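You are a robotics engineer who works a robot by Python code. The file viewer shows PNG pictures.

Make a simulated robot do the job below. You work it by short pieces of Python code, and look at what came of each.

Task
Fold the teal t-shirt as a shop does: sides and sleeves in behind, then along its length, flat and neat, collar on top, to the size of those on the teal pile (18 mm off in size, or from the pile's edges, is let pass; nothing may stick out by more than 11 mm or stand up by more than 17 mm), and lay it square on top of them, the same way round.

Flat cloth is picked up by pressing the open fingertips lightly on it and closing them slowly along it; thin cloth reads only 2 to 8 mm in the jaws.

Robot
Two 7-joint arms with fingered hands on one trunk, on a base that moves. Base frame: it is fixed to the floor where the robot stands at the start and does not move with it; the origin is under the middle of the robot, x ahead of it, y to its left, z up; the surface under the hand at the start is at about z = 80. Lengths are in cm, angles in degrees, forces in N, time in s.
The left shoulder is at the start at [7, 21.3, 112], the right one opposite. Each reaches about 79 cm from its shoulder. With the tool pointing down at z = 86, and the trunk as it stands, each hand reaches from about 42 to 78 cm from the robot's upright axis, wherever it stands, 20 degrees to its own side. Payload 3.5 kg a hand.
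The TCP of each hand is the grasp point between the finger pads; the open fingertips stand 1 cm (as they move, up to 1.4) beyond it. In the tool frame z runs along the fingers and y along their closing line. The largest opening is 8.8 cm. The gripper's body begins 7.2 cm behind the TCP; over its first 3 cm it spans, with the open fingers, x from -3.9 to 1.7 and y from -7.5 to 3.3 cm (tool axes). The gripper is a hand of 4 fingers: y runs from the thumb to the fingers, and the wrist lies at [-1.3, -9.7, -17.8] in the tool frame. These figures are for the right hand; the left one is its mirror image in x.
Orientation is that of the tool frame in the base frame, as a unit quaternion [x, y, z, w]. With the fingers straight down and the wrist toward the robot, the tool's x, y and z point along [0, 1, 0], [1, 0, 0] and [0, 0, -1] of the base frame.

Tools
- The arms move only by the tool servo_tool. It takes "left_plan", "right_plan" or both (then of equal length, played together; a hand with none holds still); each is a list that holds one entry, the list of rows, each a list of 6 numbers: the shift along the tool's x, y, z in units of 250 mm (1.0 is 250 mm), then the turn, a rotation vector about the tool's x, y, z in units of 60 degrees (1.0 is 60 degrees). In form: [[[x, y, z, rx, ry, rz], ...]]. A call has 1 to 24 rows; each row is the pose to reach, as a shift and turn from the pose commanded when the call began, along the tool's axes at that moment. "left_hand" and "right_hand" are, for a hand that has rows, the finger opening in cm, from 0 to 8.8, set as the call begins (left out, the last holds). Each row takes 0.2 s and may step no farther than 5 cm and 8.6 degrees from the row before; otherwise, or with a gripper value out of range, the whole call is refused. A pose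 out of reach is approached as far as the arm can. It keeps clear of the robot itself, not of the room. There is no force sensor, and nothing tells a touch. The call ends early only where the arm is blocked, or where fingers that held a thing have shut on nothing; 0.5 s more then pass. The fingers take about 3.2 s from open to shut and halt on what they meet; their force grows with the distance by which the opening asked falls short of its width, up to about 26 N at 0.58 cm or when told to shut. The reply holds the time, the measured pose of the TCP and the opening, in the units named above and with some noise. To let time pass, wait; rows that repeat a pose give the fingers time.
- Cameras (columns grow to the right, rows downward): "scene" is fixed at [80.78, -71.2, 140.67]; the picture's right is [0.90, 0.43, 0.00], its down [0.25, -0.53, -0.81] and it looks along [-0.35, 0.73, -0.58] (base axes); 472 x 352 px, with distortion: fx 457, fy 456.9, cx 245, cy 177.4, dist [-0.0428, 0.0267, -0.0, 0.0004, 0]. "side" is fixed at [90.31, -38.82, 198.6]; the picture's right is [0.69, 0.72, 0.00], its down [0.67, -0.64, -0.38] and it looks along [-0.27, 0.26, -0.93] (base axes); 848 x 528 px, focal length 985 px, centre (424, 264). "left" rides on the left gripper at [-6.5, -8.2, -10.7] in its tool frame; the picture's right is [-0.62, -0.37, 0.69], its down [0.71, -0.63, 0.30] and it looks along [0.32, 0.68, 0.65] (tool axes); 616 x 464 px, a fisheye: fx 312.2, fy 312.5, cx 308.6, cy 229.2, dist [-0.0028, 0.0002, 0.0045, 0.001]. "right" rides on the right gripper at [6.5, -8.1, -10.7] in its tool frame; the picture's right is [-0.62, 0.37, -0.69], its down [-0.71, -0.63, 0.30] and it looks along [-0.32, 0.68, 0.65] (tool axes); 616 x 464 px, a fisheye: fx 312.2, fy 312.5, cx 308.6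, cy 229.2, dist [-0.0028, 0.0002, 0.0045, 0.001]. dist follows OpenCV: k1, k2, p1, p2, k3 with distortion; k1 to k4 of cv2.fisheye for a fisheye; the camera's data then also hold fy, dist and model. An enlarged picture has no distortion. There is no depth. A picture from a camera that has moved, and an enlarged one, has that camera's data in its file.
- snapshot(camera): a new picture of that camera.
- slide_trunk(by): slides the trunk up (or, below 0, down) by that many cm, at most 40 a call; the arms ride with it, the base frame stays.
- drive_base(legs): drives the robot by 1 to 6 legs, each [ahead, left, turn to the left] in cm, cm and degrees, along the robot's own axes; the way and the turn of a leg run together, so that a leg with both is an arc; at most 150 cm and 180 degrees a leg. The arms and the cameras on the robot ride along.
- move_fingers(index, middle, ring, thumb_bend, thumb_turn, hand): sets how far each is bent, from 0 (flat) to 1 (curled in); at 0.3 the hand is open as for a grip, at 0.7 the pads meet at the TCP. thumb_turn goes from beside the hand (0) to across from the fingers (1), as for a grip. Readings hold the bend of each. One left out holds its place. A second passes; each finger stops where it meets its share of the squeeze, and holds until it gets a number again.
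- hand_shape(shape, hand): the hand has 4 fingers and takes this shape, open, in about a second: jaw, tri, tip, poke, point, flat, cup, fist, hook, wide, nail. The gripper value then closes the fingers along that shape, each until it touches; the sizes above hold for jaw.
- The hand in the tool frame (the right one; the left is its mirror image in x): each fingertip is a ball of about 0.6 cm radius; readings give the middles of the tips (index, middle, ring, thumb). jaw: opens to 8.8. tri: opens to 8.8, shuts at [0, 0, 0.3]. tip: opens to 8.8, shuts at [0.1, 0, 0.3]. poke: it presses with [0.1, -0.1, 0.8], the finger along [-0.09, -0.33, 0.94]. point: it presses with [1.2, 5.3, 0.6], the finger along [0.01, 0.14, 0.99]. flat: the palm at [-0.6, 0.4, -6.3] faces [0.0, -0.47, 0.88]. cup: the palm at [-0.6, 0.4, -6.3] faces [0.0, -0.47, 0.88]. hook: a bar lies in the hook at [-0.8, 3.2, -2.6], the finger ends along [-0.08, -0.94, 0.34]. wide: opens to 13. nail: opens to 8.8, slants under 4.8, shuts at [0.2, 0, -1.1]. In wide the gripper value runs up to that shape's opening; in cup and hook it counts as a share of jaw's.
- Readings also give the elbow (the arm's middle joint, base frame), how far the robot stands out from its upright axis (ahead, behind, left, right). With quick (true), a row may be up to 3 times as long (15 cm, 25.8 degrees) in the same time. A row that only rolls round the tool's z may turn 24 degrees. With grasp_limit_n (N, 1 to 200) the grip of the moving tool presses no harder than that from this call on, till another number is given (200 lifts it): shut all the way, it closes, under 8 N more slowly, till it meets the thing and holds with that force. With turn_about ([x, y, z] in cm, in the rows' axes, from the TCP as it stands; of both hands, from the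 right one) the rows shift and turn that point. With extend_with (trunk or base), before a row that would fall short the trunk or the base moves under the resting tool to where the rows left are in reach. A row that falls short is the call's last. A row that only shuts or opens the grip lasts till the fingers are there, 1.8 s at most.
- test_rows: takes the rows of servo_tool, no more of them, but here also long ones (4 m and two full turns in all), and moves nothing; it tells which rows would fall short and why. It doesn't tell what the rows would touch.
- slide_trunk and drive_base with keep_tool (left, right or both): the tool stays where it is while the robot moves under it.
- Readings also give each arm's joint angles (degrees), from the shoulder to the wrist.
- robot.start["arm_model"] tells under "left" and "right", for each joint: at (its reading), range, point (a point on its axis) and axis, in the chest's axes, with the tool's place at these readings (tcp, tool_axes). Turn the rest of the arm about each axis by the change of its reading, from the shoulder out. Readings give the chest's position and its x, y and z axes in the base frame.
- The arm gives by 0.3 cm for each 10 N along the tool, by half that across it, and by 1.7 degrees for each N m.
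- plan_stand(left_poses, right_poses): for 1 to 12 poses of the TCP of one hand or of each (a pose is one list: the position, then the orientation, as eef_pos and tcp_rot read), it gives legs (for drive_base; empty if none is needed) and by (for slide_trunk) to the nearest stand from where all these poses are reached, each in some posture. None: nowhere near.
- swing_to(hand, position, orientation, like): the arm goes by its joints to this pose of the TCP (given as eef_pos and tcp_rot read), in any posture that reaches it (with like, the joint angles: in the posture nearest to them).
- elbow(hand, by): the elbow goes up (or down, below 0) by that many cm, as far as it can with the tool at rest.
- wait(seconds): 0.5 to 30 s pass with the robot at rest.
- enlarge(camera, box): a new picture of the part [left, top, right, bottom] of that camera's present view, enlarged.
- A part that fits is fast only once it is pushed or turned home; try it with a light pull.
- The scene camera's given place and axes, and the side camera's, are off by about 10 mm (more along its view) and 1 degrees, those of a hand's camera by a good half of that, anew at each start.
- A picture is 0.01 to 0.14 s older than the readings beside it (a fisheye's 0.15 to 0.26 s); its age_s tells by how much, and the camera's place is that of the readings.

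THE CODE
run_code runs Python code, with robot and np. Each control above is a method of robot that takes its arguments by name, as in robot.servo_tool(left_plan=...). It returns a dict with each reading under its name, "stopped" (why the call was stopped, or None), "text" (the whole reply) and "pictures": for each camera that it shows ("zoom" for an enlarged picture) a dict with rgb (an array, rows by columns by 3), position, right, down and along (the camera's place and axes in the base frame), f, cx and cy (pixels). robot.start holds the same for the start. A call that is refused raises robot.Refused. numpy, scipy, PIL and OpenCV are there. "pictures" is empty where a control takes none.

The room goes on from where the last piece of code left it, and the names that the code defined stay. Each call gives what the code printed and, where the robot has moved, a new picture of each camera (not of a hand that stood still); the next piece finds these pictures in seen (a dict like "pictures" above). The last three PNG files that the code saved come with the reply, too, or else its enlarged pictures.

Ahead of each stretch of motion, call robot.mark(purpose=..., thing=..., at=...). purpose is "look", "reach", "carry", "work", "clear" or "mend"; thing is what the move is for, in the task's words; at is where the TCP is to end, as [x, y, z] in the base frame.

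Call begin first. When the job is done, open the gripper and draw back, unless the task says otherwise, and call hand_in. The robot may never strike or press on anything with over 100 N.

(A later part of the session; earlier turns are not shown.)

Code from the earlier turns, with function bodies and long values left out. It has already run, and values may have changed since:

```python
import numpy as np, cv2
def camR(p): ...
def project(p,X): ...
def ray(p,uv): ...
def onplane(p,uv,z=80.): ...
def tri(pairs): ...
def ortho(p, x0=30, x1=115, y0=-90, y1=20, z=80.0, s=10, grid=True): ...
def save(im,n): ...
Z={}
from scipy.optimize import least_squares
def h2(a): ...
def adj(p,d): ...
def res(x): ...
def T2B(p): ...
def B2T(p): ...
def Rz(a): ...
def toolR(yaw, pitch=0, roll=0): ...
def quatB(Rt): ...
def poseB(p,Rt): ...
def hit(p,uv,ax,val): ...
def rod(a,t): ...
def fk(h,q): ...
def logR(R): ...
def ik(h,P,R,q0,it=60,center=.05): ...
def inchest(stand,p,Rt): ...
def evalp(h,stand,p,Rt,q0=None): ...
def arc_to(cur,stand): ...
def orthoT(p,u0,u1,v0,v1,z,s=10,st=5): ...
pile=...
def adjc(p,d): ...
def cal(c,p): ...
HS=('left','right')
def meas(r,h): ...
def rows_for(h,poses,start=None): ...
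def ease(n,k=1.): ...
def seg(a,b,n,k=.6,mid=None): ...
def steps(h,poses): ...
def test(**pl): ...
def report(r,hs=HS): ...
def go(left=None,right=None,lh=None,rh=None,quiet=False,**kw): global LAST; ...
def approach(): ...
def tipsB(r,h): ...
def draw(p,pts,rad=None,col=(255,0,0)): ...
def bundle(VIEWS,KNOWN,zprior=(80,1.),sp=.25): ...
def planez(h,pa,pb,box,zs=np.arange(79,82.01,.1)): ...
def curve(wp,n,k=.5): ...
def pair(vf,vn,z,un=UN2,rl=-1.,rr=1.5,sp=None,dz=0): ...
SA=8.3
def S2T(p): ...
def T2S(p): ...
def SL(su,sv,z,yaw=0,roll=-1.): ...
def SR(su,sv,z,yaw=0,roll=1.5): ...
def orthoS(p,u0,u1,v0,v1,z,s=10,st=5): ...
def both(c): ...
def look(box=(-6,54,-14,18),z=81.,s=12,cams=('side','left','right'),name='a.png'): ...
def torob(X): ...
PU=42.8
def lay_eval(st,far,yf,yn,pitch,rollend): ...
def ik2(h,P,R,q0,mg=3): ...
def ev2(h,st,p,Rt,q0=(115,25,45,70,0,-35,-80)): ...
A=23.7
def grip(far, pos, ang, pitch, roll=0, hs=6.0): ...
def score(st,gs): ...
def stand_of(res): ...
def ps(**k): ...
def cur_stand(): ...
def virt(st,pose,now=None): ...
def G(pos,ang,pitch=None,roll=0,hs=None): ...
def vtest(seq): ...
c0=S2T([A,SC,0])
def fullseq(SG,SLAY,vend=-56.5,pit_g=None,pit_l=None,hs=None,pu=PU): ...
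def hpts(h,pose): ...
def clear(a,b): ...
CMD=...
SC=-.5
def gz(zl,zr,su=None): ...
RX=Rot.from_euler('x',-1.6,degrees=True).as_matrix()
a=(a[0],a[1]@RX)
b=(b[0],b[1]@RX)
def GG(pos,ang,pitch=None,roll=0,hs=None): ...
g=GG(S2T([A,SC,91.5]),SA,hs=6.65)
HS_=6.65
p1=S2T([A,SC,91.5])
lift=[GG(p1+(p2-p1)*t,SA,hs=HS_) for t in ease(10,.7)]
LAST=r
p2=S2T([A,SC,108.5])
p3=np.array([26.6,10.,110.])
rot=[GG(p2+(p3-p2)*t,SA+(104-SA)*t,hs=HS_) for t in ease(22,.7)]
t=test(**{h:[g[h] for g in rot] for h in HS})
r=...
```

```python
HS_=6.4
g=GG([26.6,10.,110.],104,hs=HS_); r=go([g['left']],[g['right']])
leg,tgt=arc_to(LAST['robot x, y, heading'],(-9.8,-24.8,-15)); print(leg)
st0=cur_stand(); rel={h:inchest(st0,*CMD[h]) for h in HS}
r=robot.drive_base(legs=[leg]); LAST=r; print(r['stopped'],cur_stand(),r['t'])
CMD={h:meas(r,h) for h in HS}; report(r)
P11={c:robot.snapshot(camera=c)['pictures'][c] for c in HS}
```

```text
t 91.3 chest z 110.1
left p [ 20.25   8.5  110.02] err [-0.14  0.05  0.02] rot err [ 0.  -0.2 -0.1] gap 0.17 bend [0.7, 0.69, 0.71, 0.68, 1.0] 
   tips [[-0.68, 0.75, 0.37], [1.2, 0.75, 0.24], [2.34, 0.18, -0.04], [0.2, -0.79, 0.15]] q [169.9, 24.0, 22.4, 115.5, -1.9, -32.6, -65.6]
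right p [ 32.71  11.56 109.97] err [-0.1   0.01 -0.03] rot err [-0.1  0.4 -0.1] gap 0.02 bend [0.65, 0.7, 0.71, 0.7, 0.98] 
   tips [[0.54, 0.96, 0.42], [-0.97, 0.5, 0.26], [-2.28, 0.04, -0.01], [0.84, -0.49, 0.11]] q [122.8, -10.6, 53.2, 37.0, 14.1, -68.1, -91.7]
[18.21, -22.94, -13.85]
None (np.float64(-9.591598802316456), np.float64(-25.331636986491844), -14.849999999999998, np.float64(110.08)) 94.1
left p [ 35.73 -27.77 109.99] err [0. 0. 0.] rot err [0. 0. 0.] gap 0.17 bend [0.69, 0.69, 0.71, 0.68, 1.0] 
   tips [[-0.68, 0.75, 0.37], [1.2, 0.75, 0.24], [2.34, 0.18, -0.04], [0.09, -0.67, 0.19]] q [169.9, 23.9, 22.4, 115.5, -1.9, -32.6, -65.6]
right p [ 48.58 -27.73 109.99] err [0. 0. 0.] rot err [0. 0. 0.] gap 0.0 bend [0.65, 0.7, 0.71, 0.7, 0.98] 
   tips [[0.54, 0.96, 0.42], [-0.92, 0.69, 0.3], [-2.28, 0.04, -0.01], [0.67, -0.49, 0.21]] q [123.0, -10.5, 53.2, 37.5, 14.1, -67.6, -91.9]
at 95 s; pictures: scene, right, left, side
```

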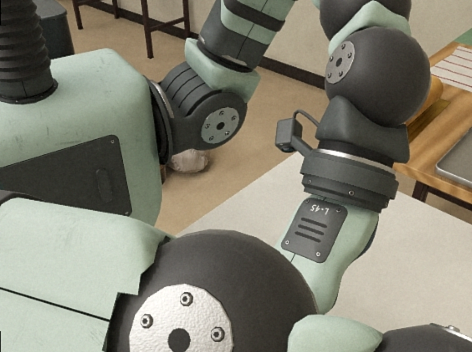

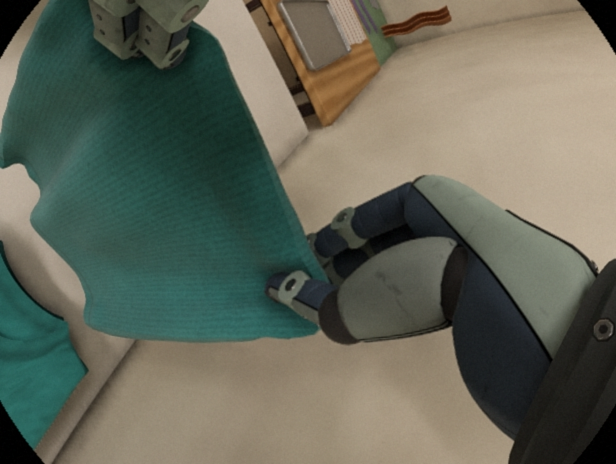

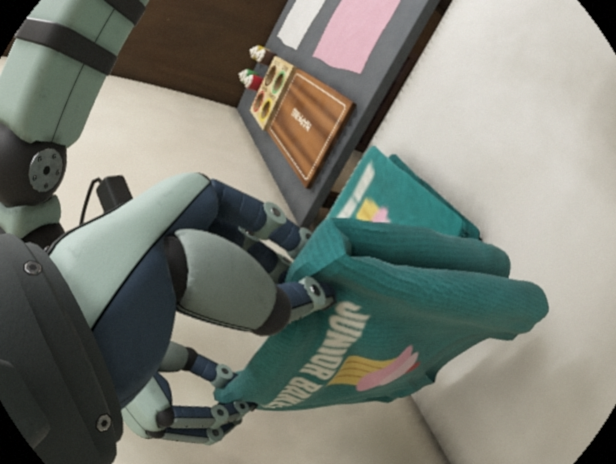

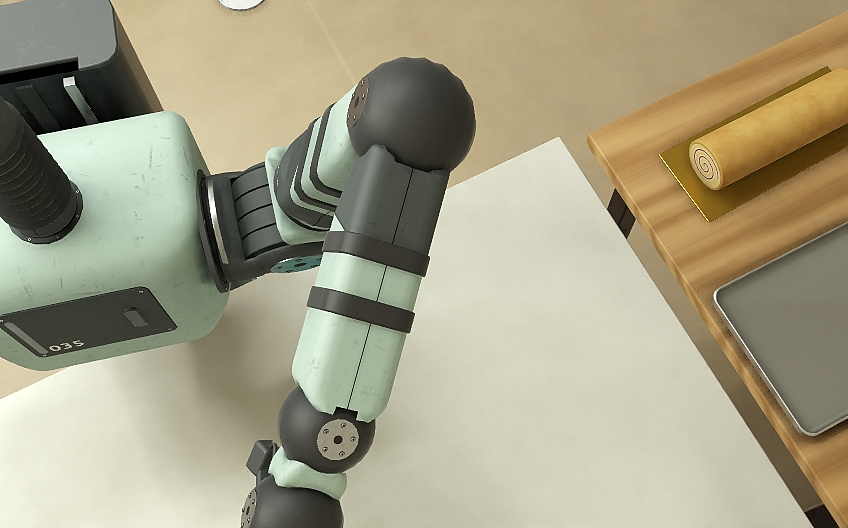

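```python
P11={c:robot.snapshot(camera=c)['pictures'][c] for c in HS}
zl=robot.enlarge(camera='left',box=[320,120,500,300])['pictures']['zoom']; zr=robot.enlarge(camera='right',box=[0,230,200,464])['pictures']['zoom']
save(np.hstack([orthoT(cal(c,P11[c]),26,60,-64,-24,85.6,15) for c in HS]),'a.png'); save(np.hstack([zl['rgb'],zr['rgb']]),'b.png')
```

```text
at 99 s; pictures: a.png, b.png
```

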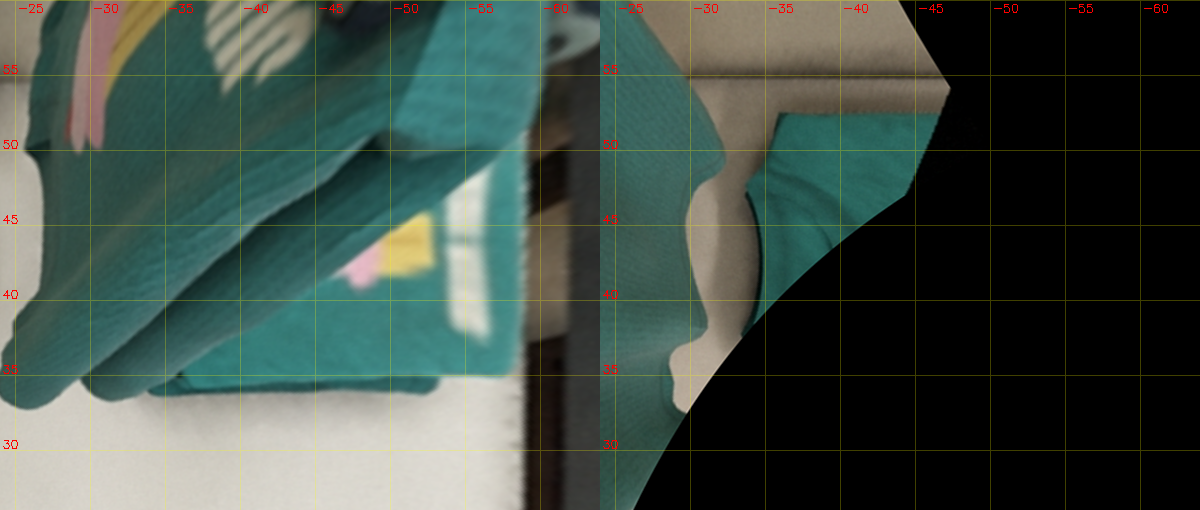

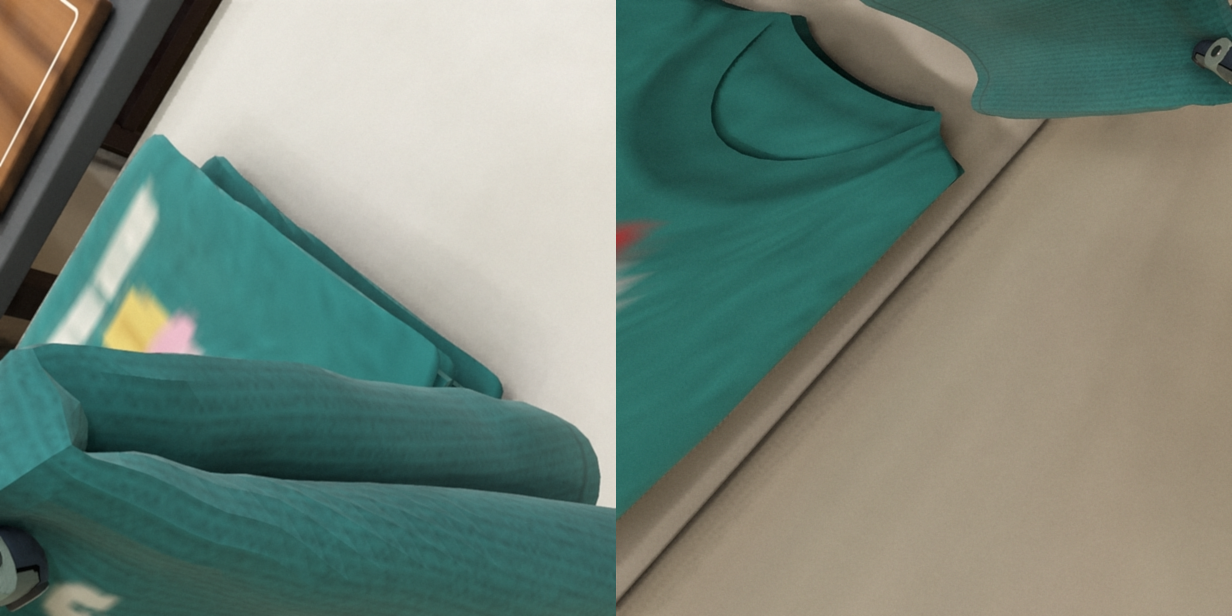

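```python
for k,p,c,uv in(('bn',zl,'left',(160,135)),('sn',zl,'left',(437,352)),('sf',zr,'right',(348,173)),('nf',zr,'right',(320,110)),('nn',zr,'right',(178,15))):
    X,e=tri([(cal(c,p),uv),(cal('right',Z['r1']),pile[k][0]),(cal('left',Z['l1']),pile[k][1])]); print(k,B2T(X).round(1),np.round(e,1))
print('table far edge',B2T(onplane(cal('right',zr),[(430,120),(10,585)],80.3)).round(1))
print('table right edge',B2T(onplane(cal('left',zl),[(222,0),(128,150)],80.3)).round(1))
for h,o in(('right','left'),('left','right')): print(h,'sees',project(cal(h,P11[h]),tipsB(LAST,o)).round(0).tolist())
PU=43.4
for pit in(14,17,20):
    w=[GG([PU,v,z],90,pitch=14+(pit-14)*k,hs=HS_) for v,z,k in[(-29,107,0),(-38,105,.2),(-46,98,.6),(-56.8,88,1)]]
    print(pit); r=robot.test_rows(**{h+'_plan':[rows_for(h,[g[h] for g in w])] for h in HS}); print([l for l in r['text'].split('\n') if 'fingertips' not in l])
```

```text
bn [ 34.7 -58.6  85.1] [11.2  4.8 23. ]
sn [ 33.8 -37.1  85.8] [16.6  5.  16.8]
sf [ 51.9 -36.9  86.9] [17.2 11.4  7.1]
nf [ 47.1 -34.5  86.6] [12.9 13.3  5.2]
nn [ 37.4 -34.4  86.3] [20.5 11.9  8.4]
table far edge [[ 57.4 -28.9  80.3]
 [ 57.  -55.4  80.3]]
table right edge [[ 27.8 -64.9  80.3]
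 [ 38.3 -65.5  80.3]]
right sees [[109.0, 26.0], [138.0, 56.0], [172.0, 68.0], [150.0, 28.0]]
left sees [[252.0, 400.0], [240.0, 404.0], [227.0, 403.0], [246.0, 382.0]]
14
['every row is in reach']
17
['every row is in reach']
20
['every row is in reach']
at 102 s; pictures: scene, side
```

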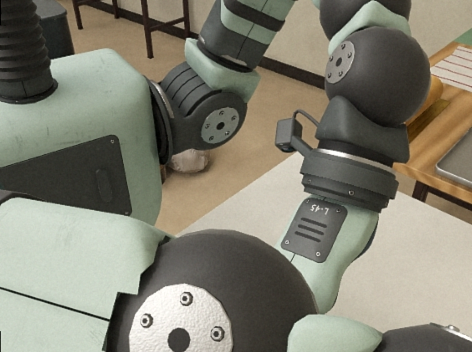

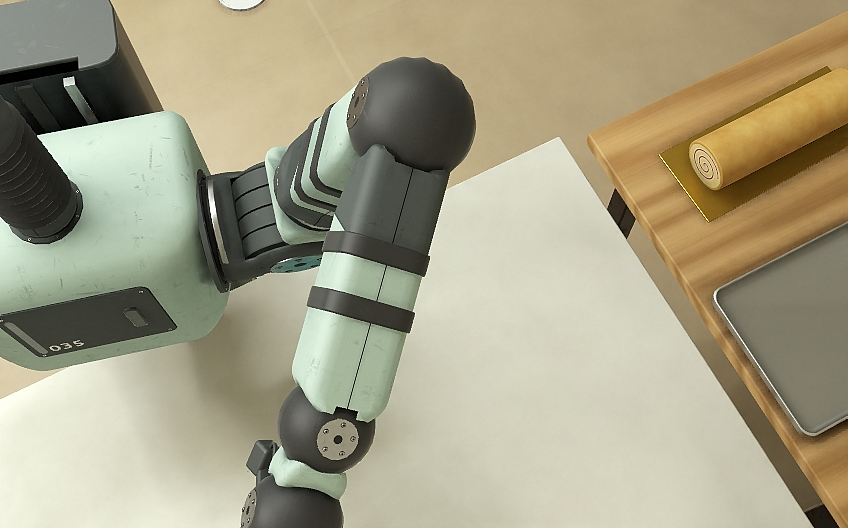

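```python
def lay(c): 
    gs=[GG([u,v,z],90,pitch=14,roll=ro,hs=HS_) for u,v,z,ro in c]; return [g['left'] for g in gs],[g['right'] for g in gs]
c=curve([(42.15,-27.75,110,0),(43.2,-29,106,0),(PU,-35,104.3,0),(PU,-41,102.2,0),(PU,-45,99,0)],16,.6)
r=go(*lay(c))
def lookT(box=(26,58,-64,-26),z=86.3,s=15,name='a.png'):
    P={c:robot.snapshot(camera=c)['pictures'][c] for c in HS}
    save(np.hstack([orthoT(cal(c,P[c]),*box,z,s) for c in HS]),name); return P
P12=lookT()
```

```text
t 110.2 chest z 110.07
left p [ 37.17 -45.    99.02] err [0.17 0.   0.02] rot err [-0.2  0.   0.1] gap 0.17 bend [0.69, 0.69, 0.72, 0.68, 1.0] 
   tips [[-0.68, 0.75, 0.37], [1.2, 0.75, 0.24], [2.34, 0.18, -0.04], [0.09, -0.67, 0.19]] q [143.4, -0.6, 34.8, 99.1, -2.7, -14.0, -55.3]
right p [ 49.83 -45.03  98.95] err [ 0.03 -0.03 -0.05] rot err [ 0.  -0.2 -0.1] gap 0.0 bend [0.64, 0.7, 0.71, 0.7, 0.98] 
   tips [[0.54, 0.96, 0.42], [-0.92, 0.69, 0.3], [-2.28, 0.04, -0.01], [0.67, -0.49, 0.21]] q [115.2, 9.4, 42.4, 49.8, 4.0, -63.7, -103.8]
at 110 s; pictures: scene, right, left, side, a.png
```

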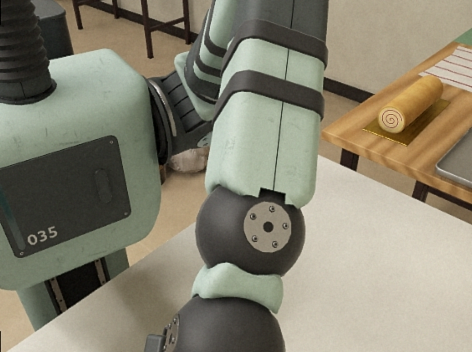

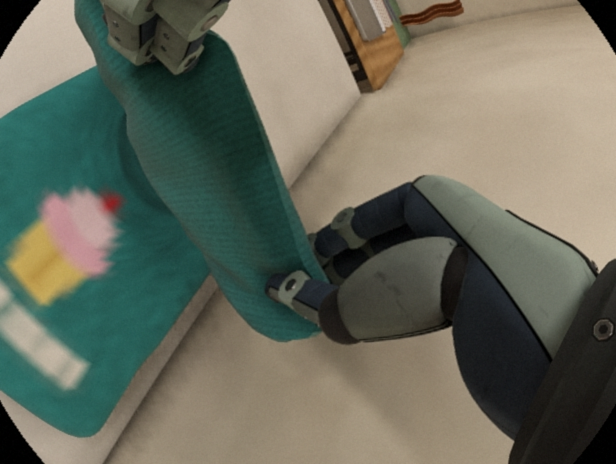

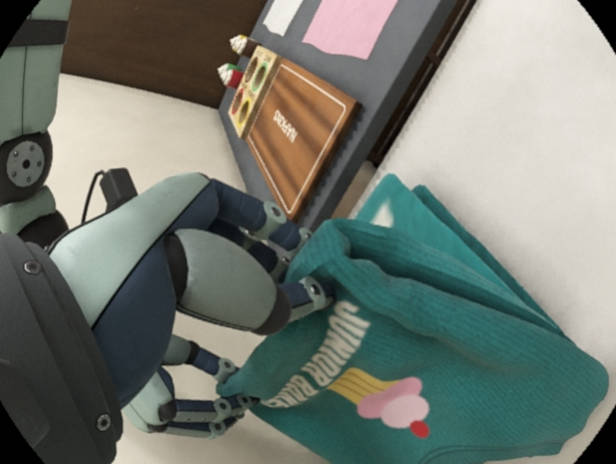

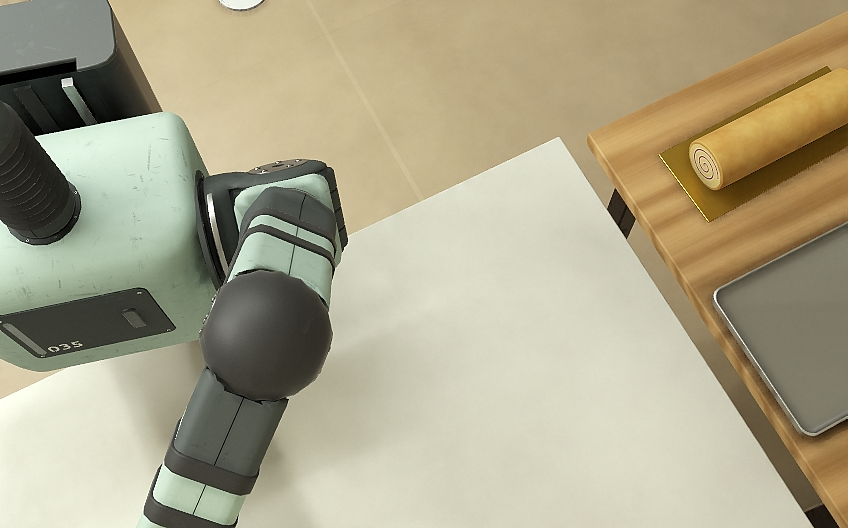

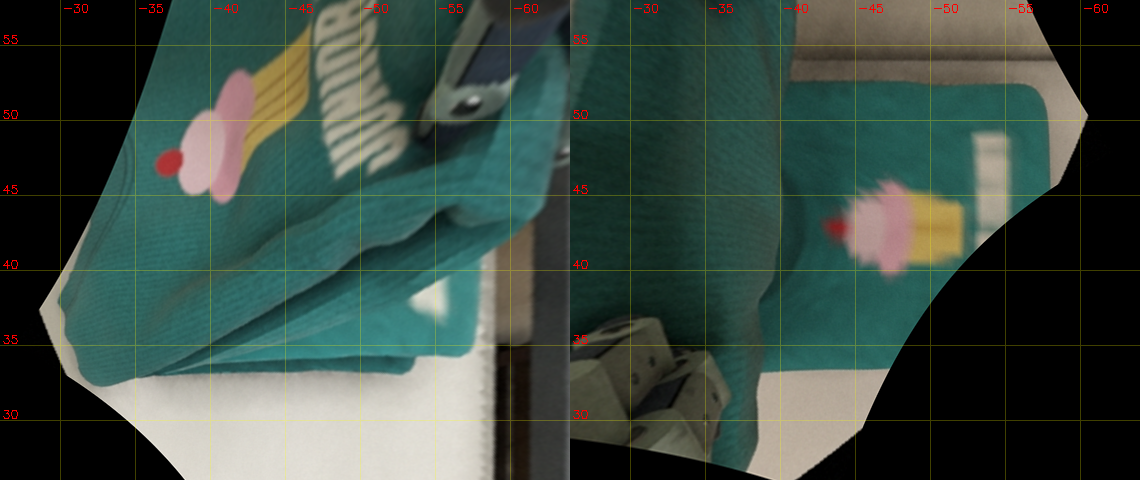

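```python
c=curve([(PU,-45,99,0),(PU,-49,95,0),(PU,-53,91.3,0),(PU,-55.3,89.0,0)],11,.7)
r=go(*lay(c)); P13=lookT(z=86.6)
robot.enlarge(camera='left',box=[300,130,616,446]);
```

```text
t 113.1 chest z 110.08
left p [ 37.13 -55.32  89.  ] err [ 0.13 -0.02  0.  ] rot err [ 0.2 -0.1  0.1] gap 0.15 bend [0.69, 0.69, 0.72, 0.68, 1.0] 
   tips [[-0.65, 0.79, 0.3], [1.2, 0.75, 0.24], [2.18, 0.08, 0.02], [0.25, -0.76, 0.22]] q [122.0, -16.3, 38.9, 76.6, 5.0, -10.2, -56.1]
right p [ 49.97 -55.31  89.01] err [ 0.17 -0.01  0.01] rot err [ 0.4 -0.2 -0.3] gap 0.0 bend [0.64, 0.7, 0.71, 0.7, 0.98] 
   tips [[0.54, 0.96, 0.42], [-0.92, 0.69, 0.3], [-2.28, 0.04, -0.01], [0.67, -0.49, 0.21]] q [99.3, 13.8, 38.1, 33.7, -3.4, -70.7, -112.0]
at 113 s; pictures: scene, right, left, side, a.png
```

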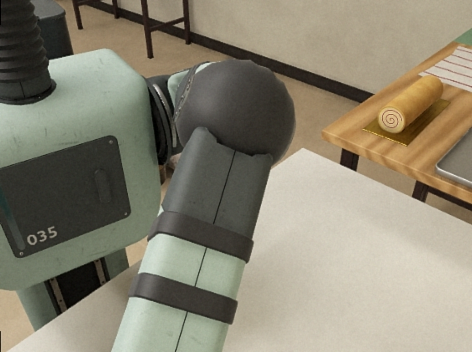

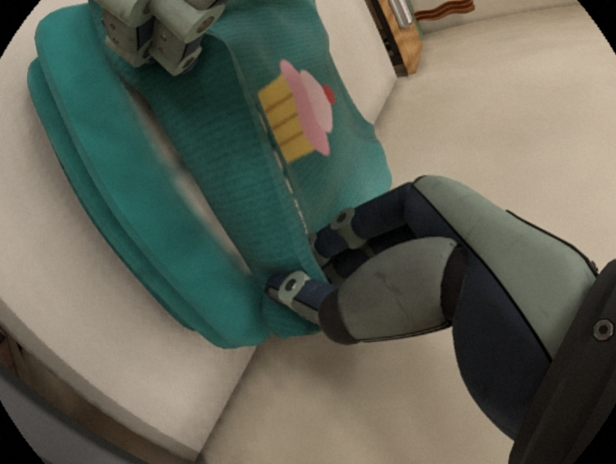

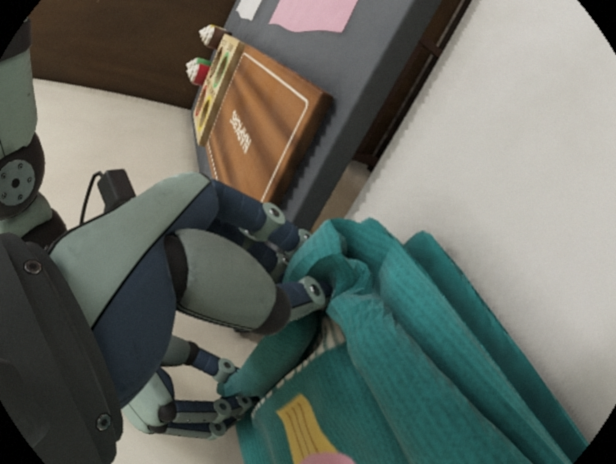

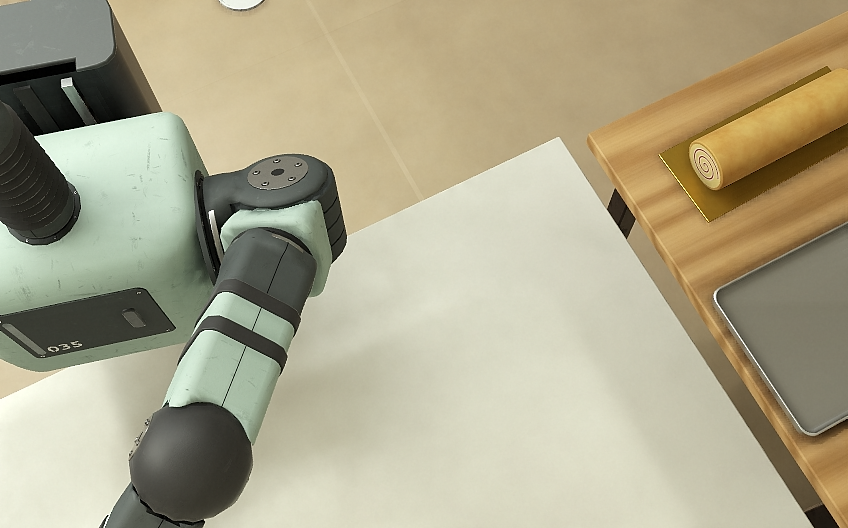

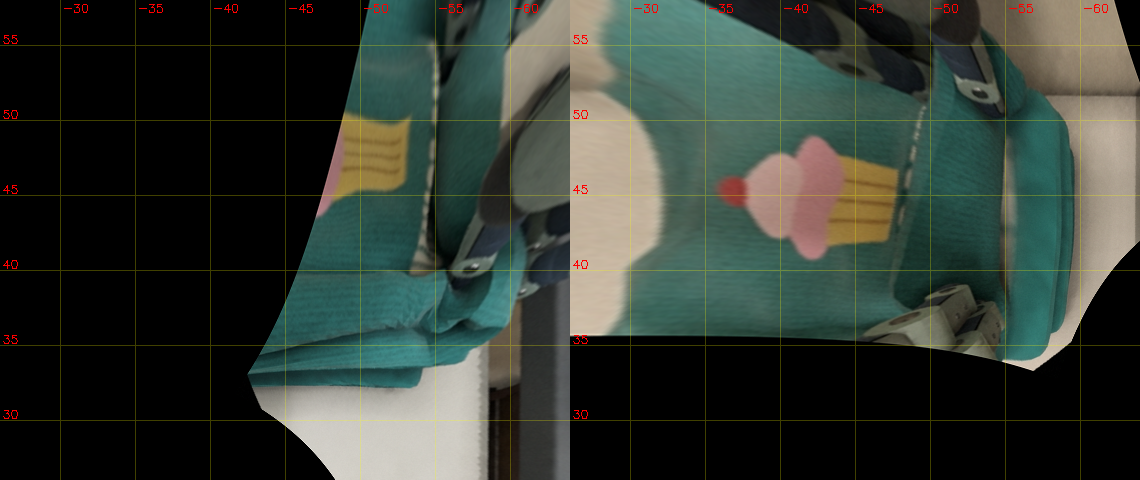

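```python
qr,ql=cal('right',P13['right']),cal('left',P13['left'])
for n,a_,b_ in(('cup near',(258,95),(303,394)),('cup far',(287,163),(276,408))):
    X,e=tri([(qr,a_),(ql,b_)]); print(n,B2T(X).round(1),np.round(e,1))
for z in(87.5,88,88.5): print(z,'cherry',B2T(onplane(qr,(330,92),z)[0]).round(1),'cup',B2T(onplane(qr,[(258,95),(287,163)],z)).round(1).tolist())
q12=cal('right',P12['right'])
X,e=tri([(q12,(88,437)),(qr,(228,348))]); print('pile far fold corner',B2T(X).round(1),e)
X,e=tri([(q12,(112,203)),(cal('right',zr),(5,240))]); print('pile cherry',B2T(X).round(1),e)
for z in(85.6,86,86.4): print(z,'pile cherry',B2T(onplane(q12,(112,203),z)[0]).round(1),'cup',B2T(onplane(q12,[(7,262),(45,305)],z)).round(1).tolist(),'edge now',B2T(onplane(qr,[(36,50),(100,200),(215,345)],z)).round(1).tolist())
robot.enlarge(camera='left',box=[280,190,500,410]); robot.enlarge(camera='right',box=[150,0,420,270]); robot.enlarge(camera='right',box=[150,190,350,390]);
```

```text
cup near [ 41.8 -51.3  89.2] [3.5 3. ]
cup far [ 45.2 -51.9  89.2] [3.7 2.8]
87.5 cherry [ 44.9 -38.7  87.5] cup [[42.0, -48.5, 87.5], [46.2, -49.2, 87.5]]
88 cherry [ 44.7 -40.   88. ] cup [[42.0, -49.2, 88.0], [46.0, -49.9, 88.0]]
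88.5 cherry [ 44.5 -41.2  88.5] cup [[41.9, -50.0, 88.5], [45.7, -50.6, 88.5]]
pile far fold corner [ 53.1 -57.6  83.4] [4.378856298665162, 5.378947866777828]
pile cherry [ 42.8 -43.6  85.9] [0.9981226442948659, 2.2147952016706953]
85.6 pile cherry [ 42.9 -43.4  85.6] cup [[40.9, -52.0, 85.6], [44.5, -51.9, 85.6]] edge now [[35.0, -57.5, 85.6], [41.8, -58.4, 85.6], [50.1, -58.8, 85.6]]
86 pile cherry [ 42.9 -43.6  86. ] cup [[40.9, -52.0, 86.0], [44.5, -52.0, 86.0]] edge now [[35.2, -57.7, 86.0], [41.8, -58.6, 86.0], [49.8, -59.0, 86.0]]
86.4 pile cherry [ 42.9 -43.8  86.4] cup [[40.9, -52.0, 86.4], [44.4, -52.0, 86.4]] edge now [[35.4, -57.9, 86.4], [41.7, -58.8, 86.4], [49.5, -59.1, 86.4]]
at 113 s; pictures: 218_zoom.png, 219_zoom.png, 220_zoom.png
```

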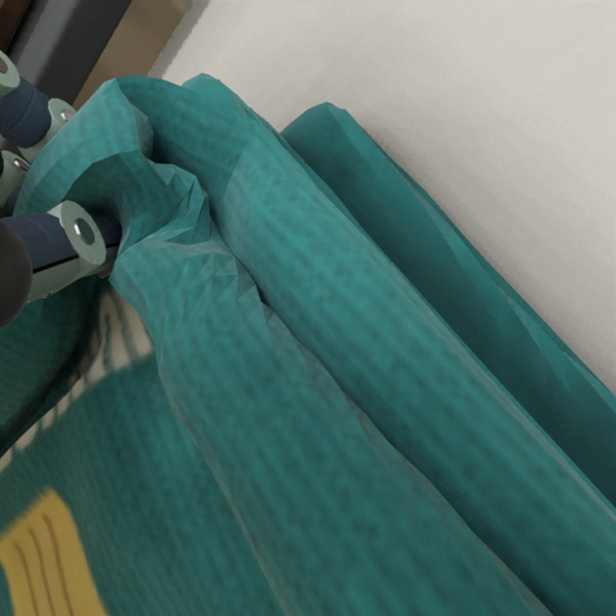

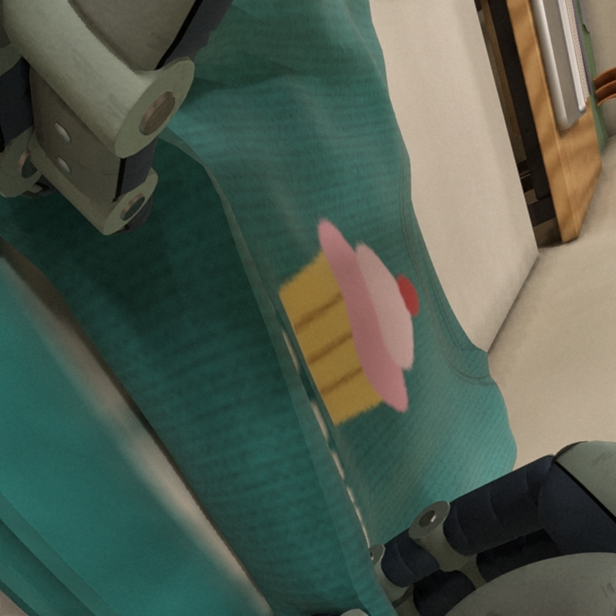

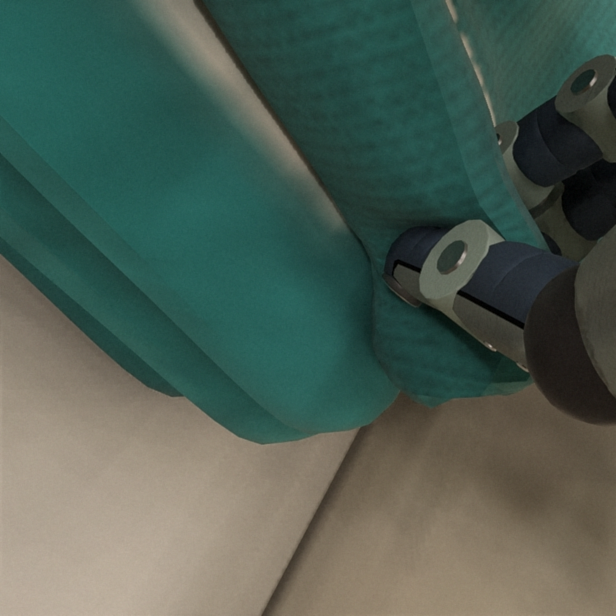

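```python
def lay2(c):
    gs=[GG([u,v,z],90,pitch=pi,roll=ro,hs=HS_) for u,v,z,ro,pi in c]; return [g['left'] for g in gs],[g['right'] for g in gs]
c1=curve([(PU,-55.3,89,0,14),(PU-.1,-56.3,88.8,3,14)],3)
c2=curve([(PU-.1,-56.3,88.8,3,14),(PU-.1,-58.3,89.3,3,16)],7,0.)
c3=curve([(PU-.1,-58.3,89.3,3,16),(PU-.1,-59.2,90.8,2,19),(PU-.5,-58.5,94,0,20),(PU-3,-56,98,0,20)],9)
pl,pr=lay2(np.vstack([c1,c2,c3])); t=test(left=pl,right=pr)
if 'short' not in t['text']:
    r=go(*lay2(c1))
    robot.mark(purpose='clear',thing='teal t-shirt',at=[float(x) for x in T2B([PU-3,-56,98])])
    r=go(*lay2(c2),lh=4.2,rh=4.2)
    r=go(*lay2(c3)); P14=lookT(z=88.5)
```

```text
every row is in reach
left fingertips at the last pose, as now bent (base frame): [[66.7, -78.1, 97.6], [68.3, -78.5, 98.2], [69.2, -78.1, 98.9], [67.8, -76.8, 97.9]]
right fingertips at the last pose, as now bent (base frame): [[79.4, -80.0, 97.4], [80.6, -80.7, 98.0], [81.6, -81.7, 98.7], [78.9, -81.4, 97.5]]
t 114.7 chest z 110.03
left p [ 37.02 -56.32  88.83] err [ 0.12 -0.02  0.03] rot err [0.  0.  0.1] gap 0.04 bend [0.68, 0.68, 0.72, 0.69, 1.0] 
   tips [[-0.59, 0.77, 0.41], [0.91, 0.72, 0.39], [2.18, 0.08, 0.02], [0.1, -0.77, 0.18]] q [120.0, -18.6, 41.2, 71.1, 10.1, -14.9, -57.7]
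right p [ 49.84 -56.39  88.81] err [ 0.14 -0.09  0.01] rot err [ 0.1  0.1 -0.1] gap 0.0 bend [0.64, 0.7, 0.71, 0.7, 0.98] 
   tips [[0.54, 0.96, 0.42], [-0.78, 0.5, 0.22], [-2.28, 0.04, -0.01], [0.67, -0.49, 0.21]] q [95.1, 13.7, 41.5, 25.7, -4.0, -76.5, -112.7]
t 116.6 chest z 110.15
left p [ 37.08 -58.4   89.29] err [ 0.18 -0.1  -0.01] rot err [ 0.1 -0.1  0.2] gap 4.22 bend [0.51, 0.51, 0.51, 0.51, 1.0] 
   tips [[-0.59, 2.6, 0.25], [0.85, 2.64, 0.28], [2.31, 2.68, 0.06], [0.04, -2.81, 0.23]] q [117.9, -21.1, 44.1, 65.8, 14.9, -15.3, -60.5]
right p [ 49.99 -58.43  89.17] err [ 0.29 -0.13 -0.13] rot err [0.3 0.1 0.1] gap 4.2 bend [0.51, 0.51, 0.51, 0.52, 1.0] 
   tips [[0.56, 2.69, 0.27], [-0.89, 2.66, 0.37], [-2.33, 2.72, 0.03], [0.04, -2.84, 0.18]] q [93.4, 14.3, 42.3, 21.1, -5.2, -79.0, -114.3]
t 119.5 chest z 110.11
left p [ 34.12 -56.11  97.99] err [ 0.12 -0.11 -0.01] rot err [-0.1 -0.3  0.2] gap 4.22 bend [0.51, 0.51, 0.51, 0.51, 1.0] 
   tips [[-0.59, 2.6, 0.25], [0.85, 2.64, 0.28], [2.31, 2.68, 0.06], [0.04, -2.81, 0.23]] q [131.5, -11.8, 55.5, 83.3, 22.0, -9.1, -59.8]
right p [ 46.87 -56.02  97.96] err [ 0.07 -0.02 -0.04] rot err [0.3 0.  0.1] gap 4.2 bend [0.51, 0.51, 0.51, 0.52, 1.0] 
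   tips [[0.56, 2.69, 0.27], [-0.89, 2.66, 0.37], [-2.33, 2.72, 0.03], [0.04, -2.84, 0.18]] q [119.8, 23.5, 32.3, 60.1, -7.4, -61.4, -109.0]
at 120 s; pictures: scene, right, left, side, a.png
```

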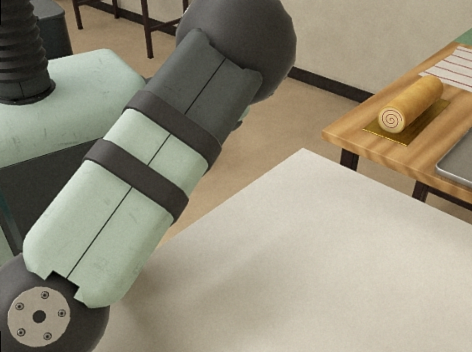

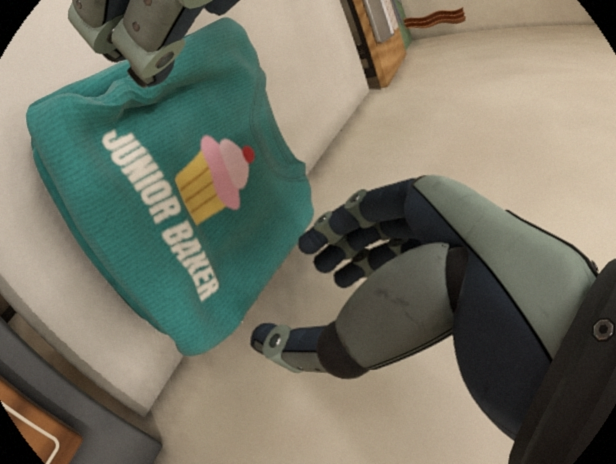

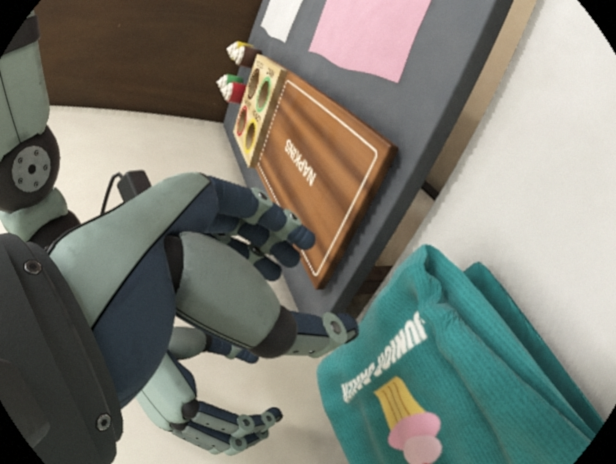

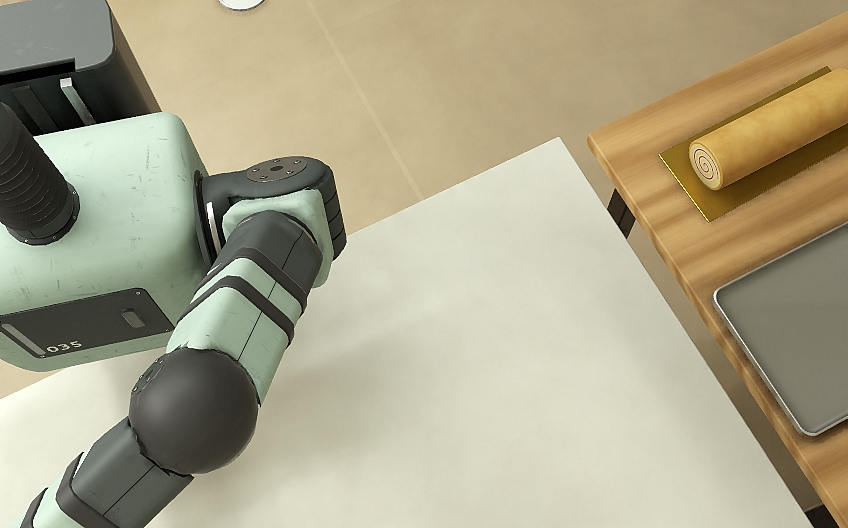

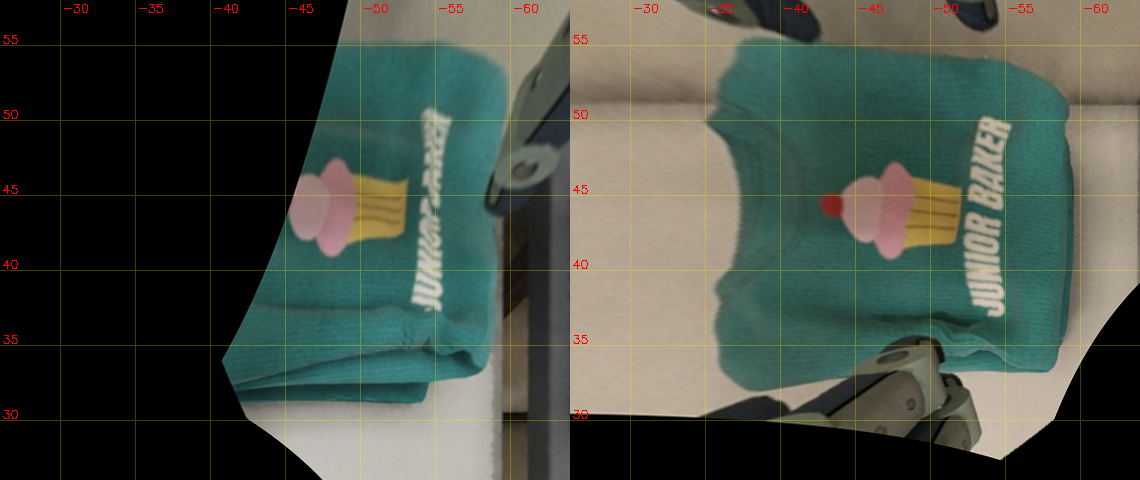

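```python
Z['r14']=robot.enlarge(camera='right',box=[10,10,360,360])['pictures']['zoom']; Z['l14']=robot.enlarge(camera='left',box=[310,200,600,464])['pictures']['zoom']; Z['r14b']=robot.enlarge(camera='right',box=[170,0,340,250])['pictures']['zoom']
```

```text
at 120 s; pictures: 228_zoom.png, 229_zoom.png, 230_zoom.png
```

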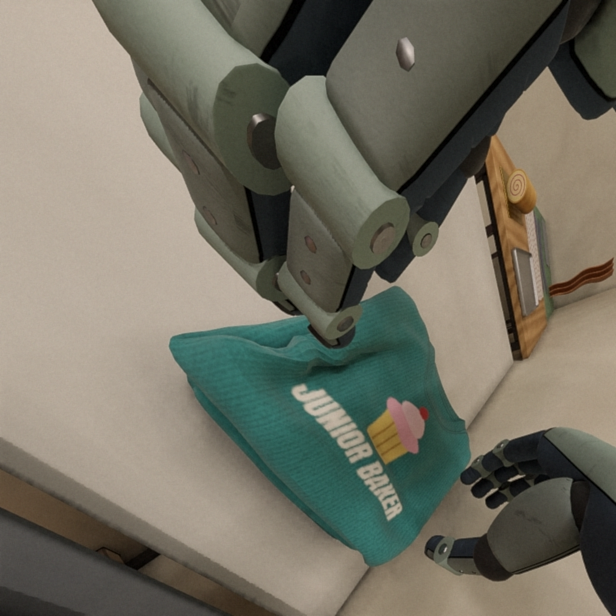

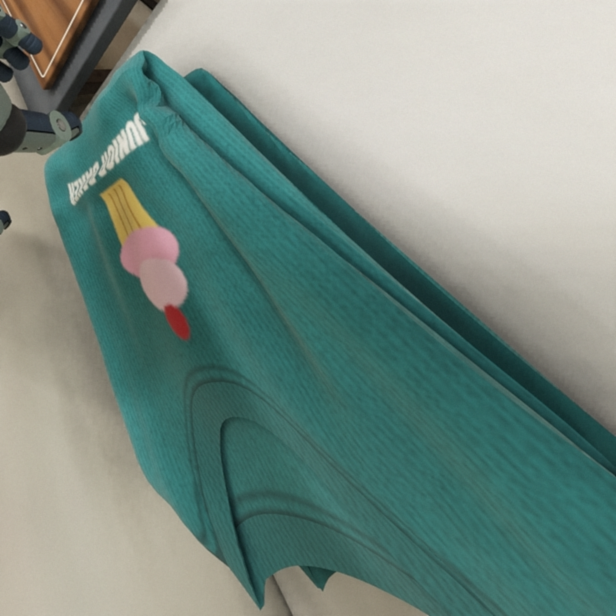

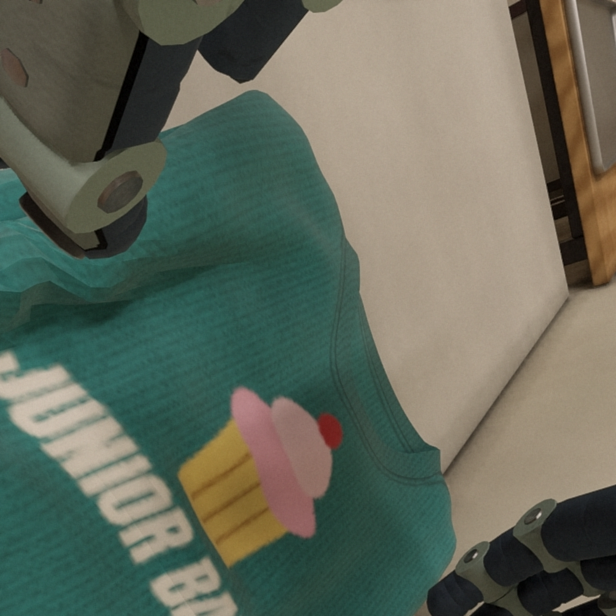

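```python
def tiles(c,boxes): return [robot.enlarge(camera=c,box=b)['pictures']['zoom'] for b in boxes]
TR=tiles('right',[[20,20,190,190],[150,10,320,180],[40,150,220,330],[150,130,320,300],[130,220,280,370]])
TL=tiles('left',[[310,230,470,390],[310,334,440,464],[400,300,564,464],[470,330,604,464]])+[Z['l14']]
feat=[((331,431),(178,322)),((179,473),(122,179)),((228,566),(101,195)),((438,450),(262,609))]
for a_,b_ in feat:
    X,e=tri([(cal('right',Z['r14b']),a_),(cal('left',Z['l14']),b_)]); print(B2T(X).round(1),np.round(e,1))
save(np.hstack([t['rgb'] for t in TL[2:4]]),'a.png'); save(np.hstack([t['rgb'] for t in TR[:2]]),'b.png'); save(np.hstack([TL[0]['rgb'],TR[4]['rgb']]),'c.png')
```

```text
[ 44.  -44.6  89.3] [4.5 3.4]
[ 41.6 -52.4  89.5] [4.1 1.6]
[ 45.  -52.7  89.3] [3.8 1.5]
[ 50.  -34.6  88. ] [2.9 5. ]
at 120 s; pictures: a.png, b.png, c.png
```

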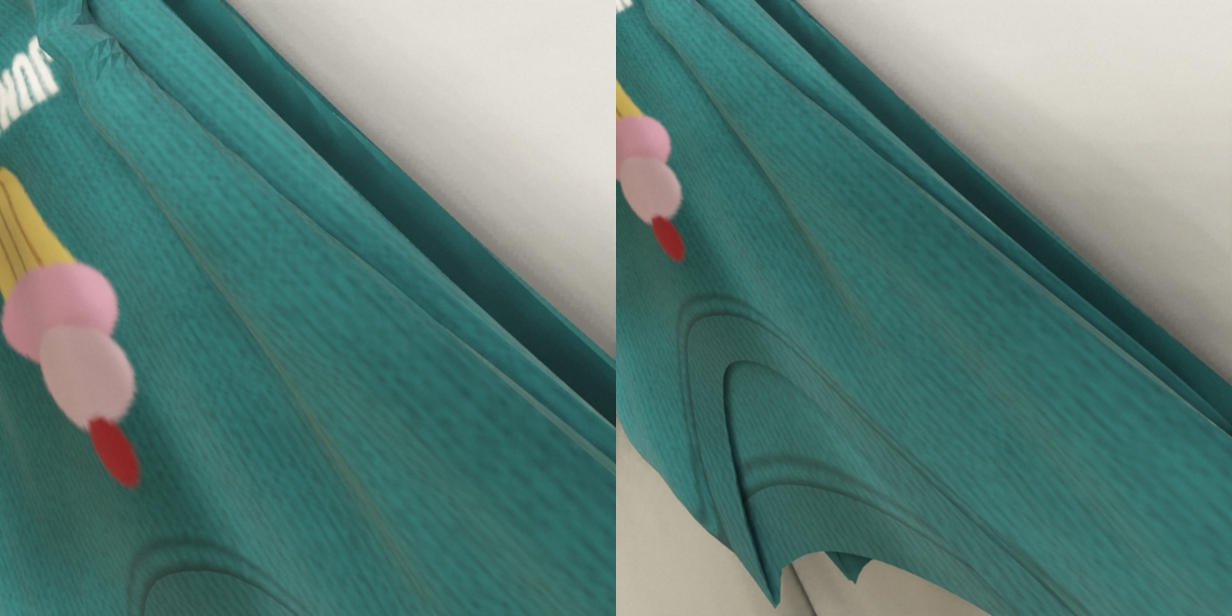

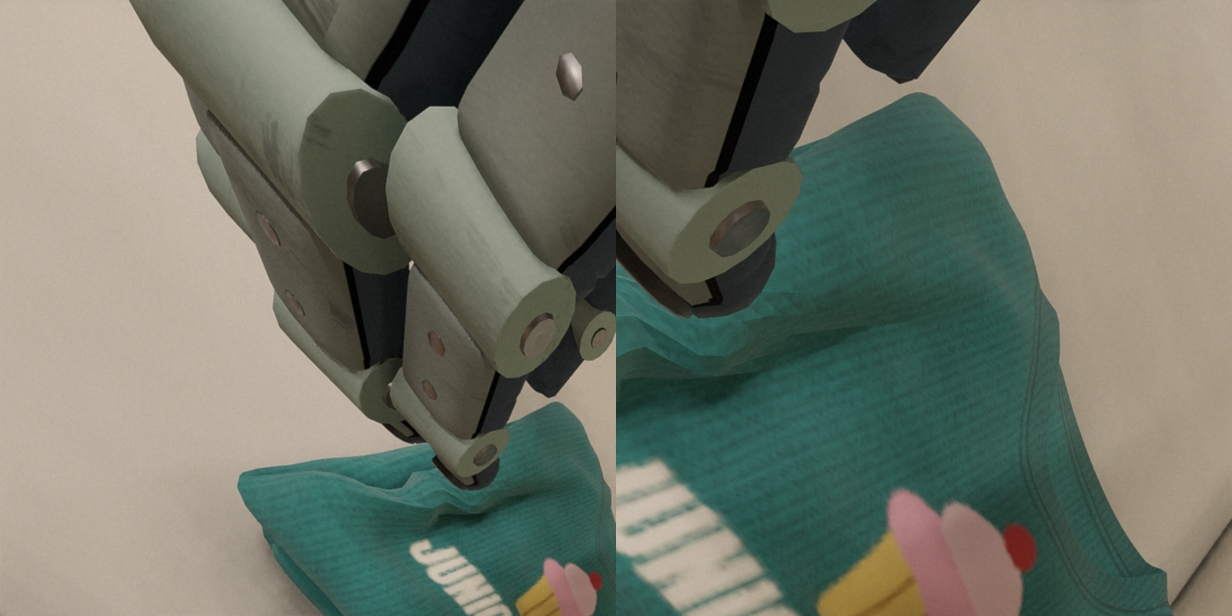

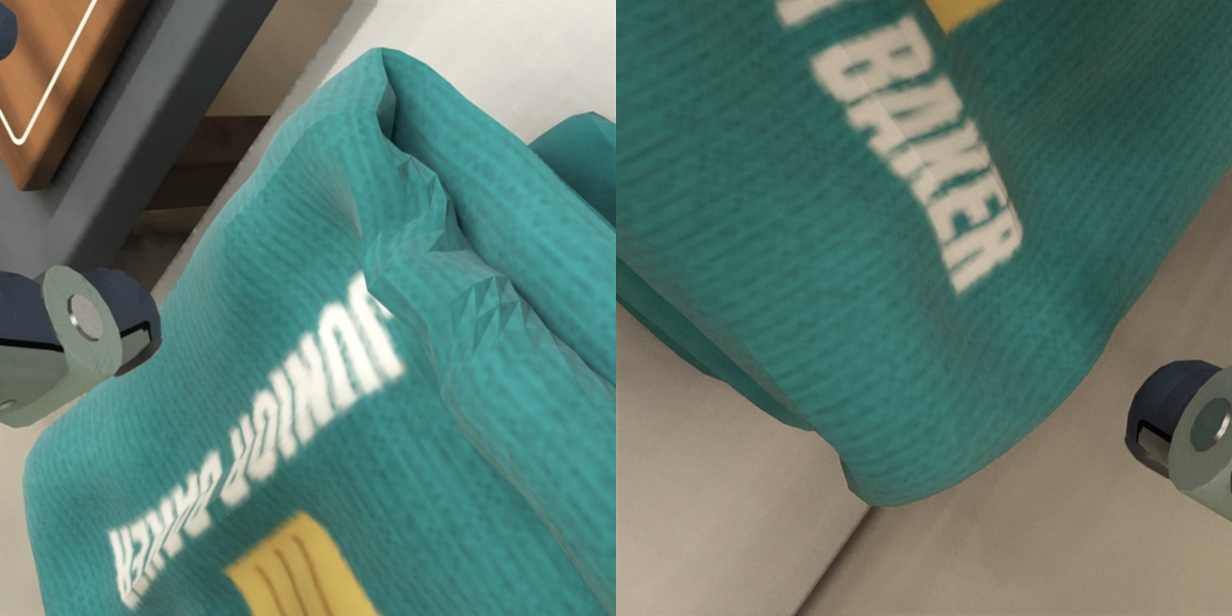

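```python
def mosaic(c,ps,box,z,s,dq=None):
    u0,u1,v0,v1=box; us=u1-(np.arange(int((u1-u0)*s))+.5)/s; vs=v1-(np.arange(int((v1-v0)*s))+.5)/s
    UU,VV=np.meshgrid(us,vs,indexing='ij'); P=T2B(np.stack([UU,VV,np.zeros_like(UU)+z],-1))
    out=np.zeros(UU.shape+(3,),np.float32); done=np.zeros(UU.shape,bool)
    for p in sorted(ps,key=lambda p:-p['f']):
        q=cal(c,p)
        if dq is not None: q['position']=q['position']+dq
        uv=project(q,P).astype(np.float32); H,W=p['rgb'].shape[:2]
        ok=(uv[...,0]>1)&(uv[...,0]<W-2)&(uv[...,1]>1)&(uv[...,1]<H-2)&~done
        im=cv2.remap(np.ascontiguousarray(p['rgb']),uv[...,0],uv[...,1],cv2.INTER_LINEAR); out[ok]=im[ok]; done|=ok
    return out,done
def sweep(A_,B_,box,zs,s=20,win=9,dq=None):
    sc=[]
    for z in zs:
        ims=[]
        for (c,ps),d in((A_,dq),(B_,None)):
            im,ok=mosaic(c,ps,box,z,s,d); g=np.log(im[...,1]+10); g=cv2.GaussianBlur(g,(0,0),1.2)-cv2.GaussianBlur(g,(0,0),5); ims.append((g,ok))
        a,b=ims[0][0],ims[1][0]; f=lambda x:cv2.GaussianBlur(x,(0,0),win)
        sc.append(f(a*b)/np.sqrt(f(a*a)*f(b*b)+1e-10)*(ims[0][1]&ims[1][1]))
    return np.array(sc)
# align the left camera to the right one on the print
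def epi(d):
    r=[]
    for a_,b_ in feat:
        q=cal('left',Z['l14']); q['position']=q['position']+d; r+=tri([(cal('right',Z['r14b']),a_),(q,b_)])[1]
    return np.r_[r,d*3]
dq=least_squares(epi,np.zeros(3)+.01).x; print(dq,epi(dq).round(1))
box=(30,57,-62,-32); zs=np.arange(86,92.6,.15)
SC_=sweep(('left',TL),('right',TR+[Z['r14b']]),box,zs,dq=dq)
def showH(SC_,zs,box,s=20,lo=86,hi=92,thr=.35):
    Hh=zs[SC_.argmax(0)]; col=cv2.applyColorMap(np.clip((Hh-lo)/(hi-lo)*255,0,255).astype(np.uint8),cv2.COLORMAP_JET)[...,::-1].copy(); col[SC_.max(0)<thr]=60
    for u in range(int(box[0])+1,int(box[1]),2):
        for v in range(int(box[2])+1,int(box[3]),2):
            i,j=int((box[1]-u)*s),int((box[3]-v)*s)
            if SC_[:,i,j].max()>thr+.1: cv2.putText(col,'%.1f'%(Hh[i,j]-80),(j-14,i+4),0,.38,(0,0,0),1)
    return col
save(np.hstack([showH(SC_,zs,box),mosaic('right',TR+[Z['r14b']],box,89.3,20)[0].astype(np.uint8)]),'a.png')
```

```text
[ 0.02137413 -0.00763238  0.41093514] [ 0.8  0.6  0.2  0.1  0.5  0.2  0.1  0.1  0.1 -0.   1.2]
at 120 s; pictures: a.png
```

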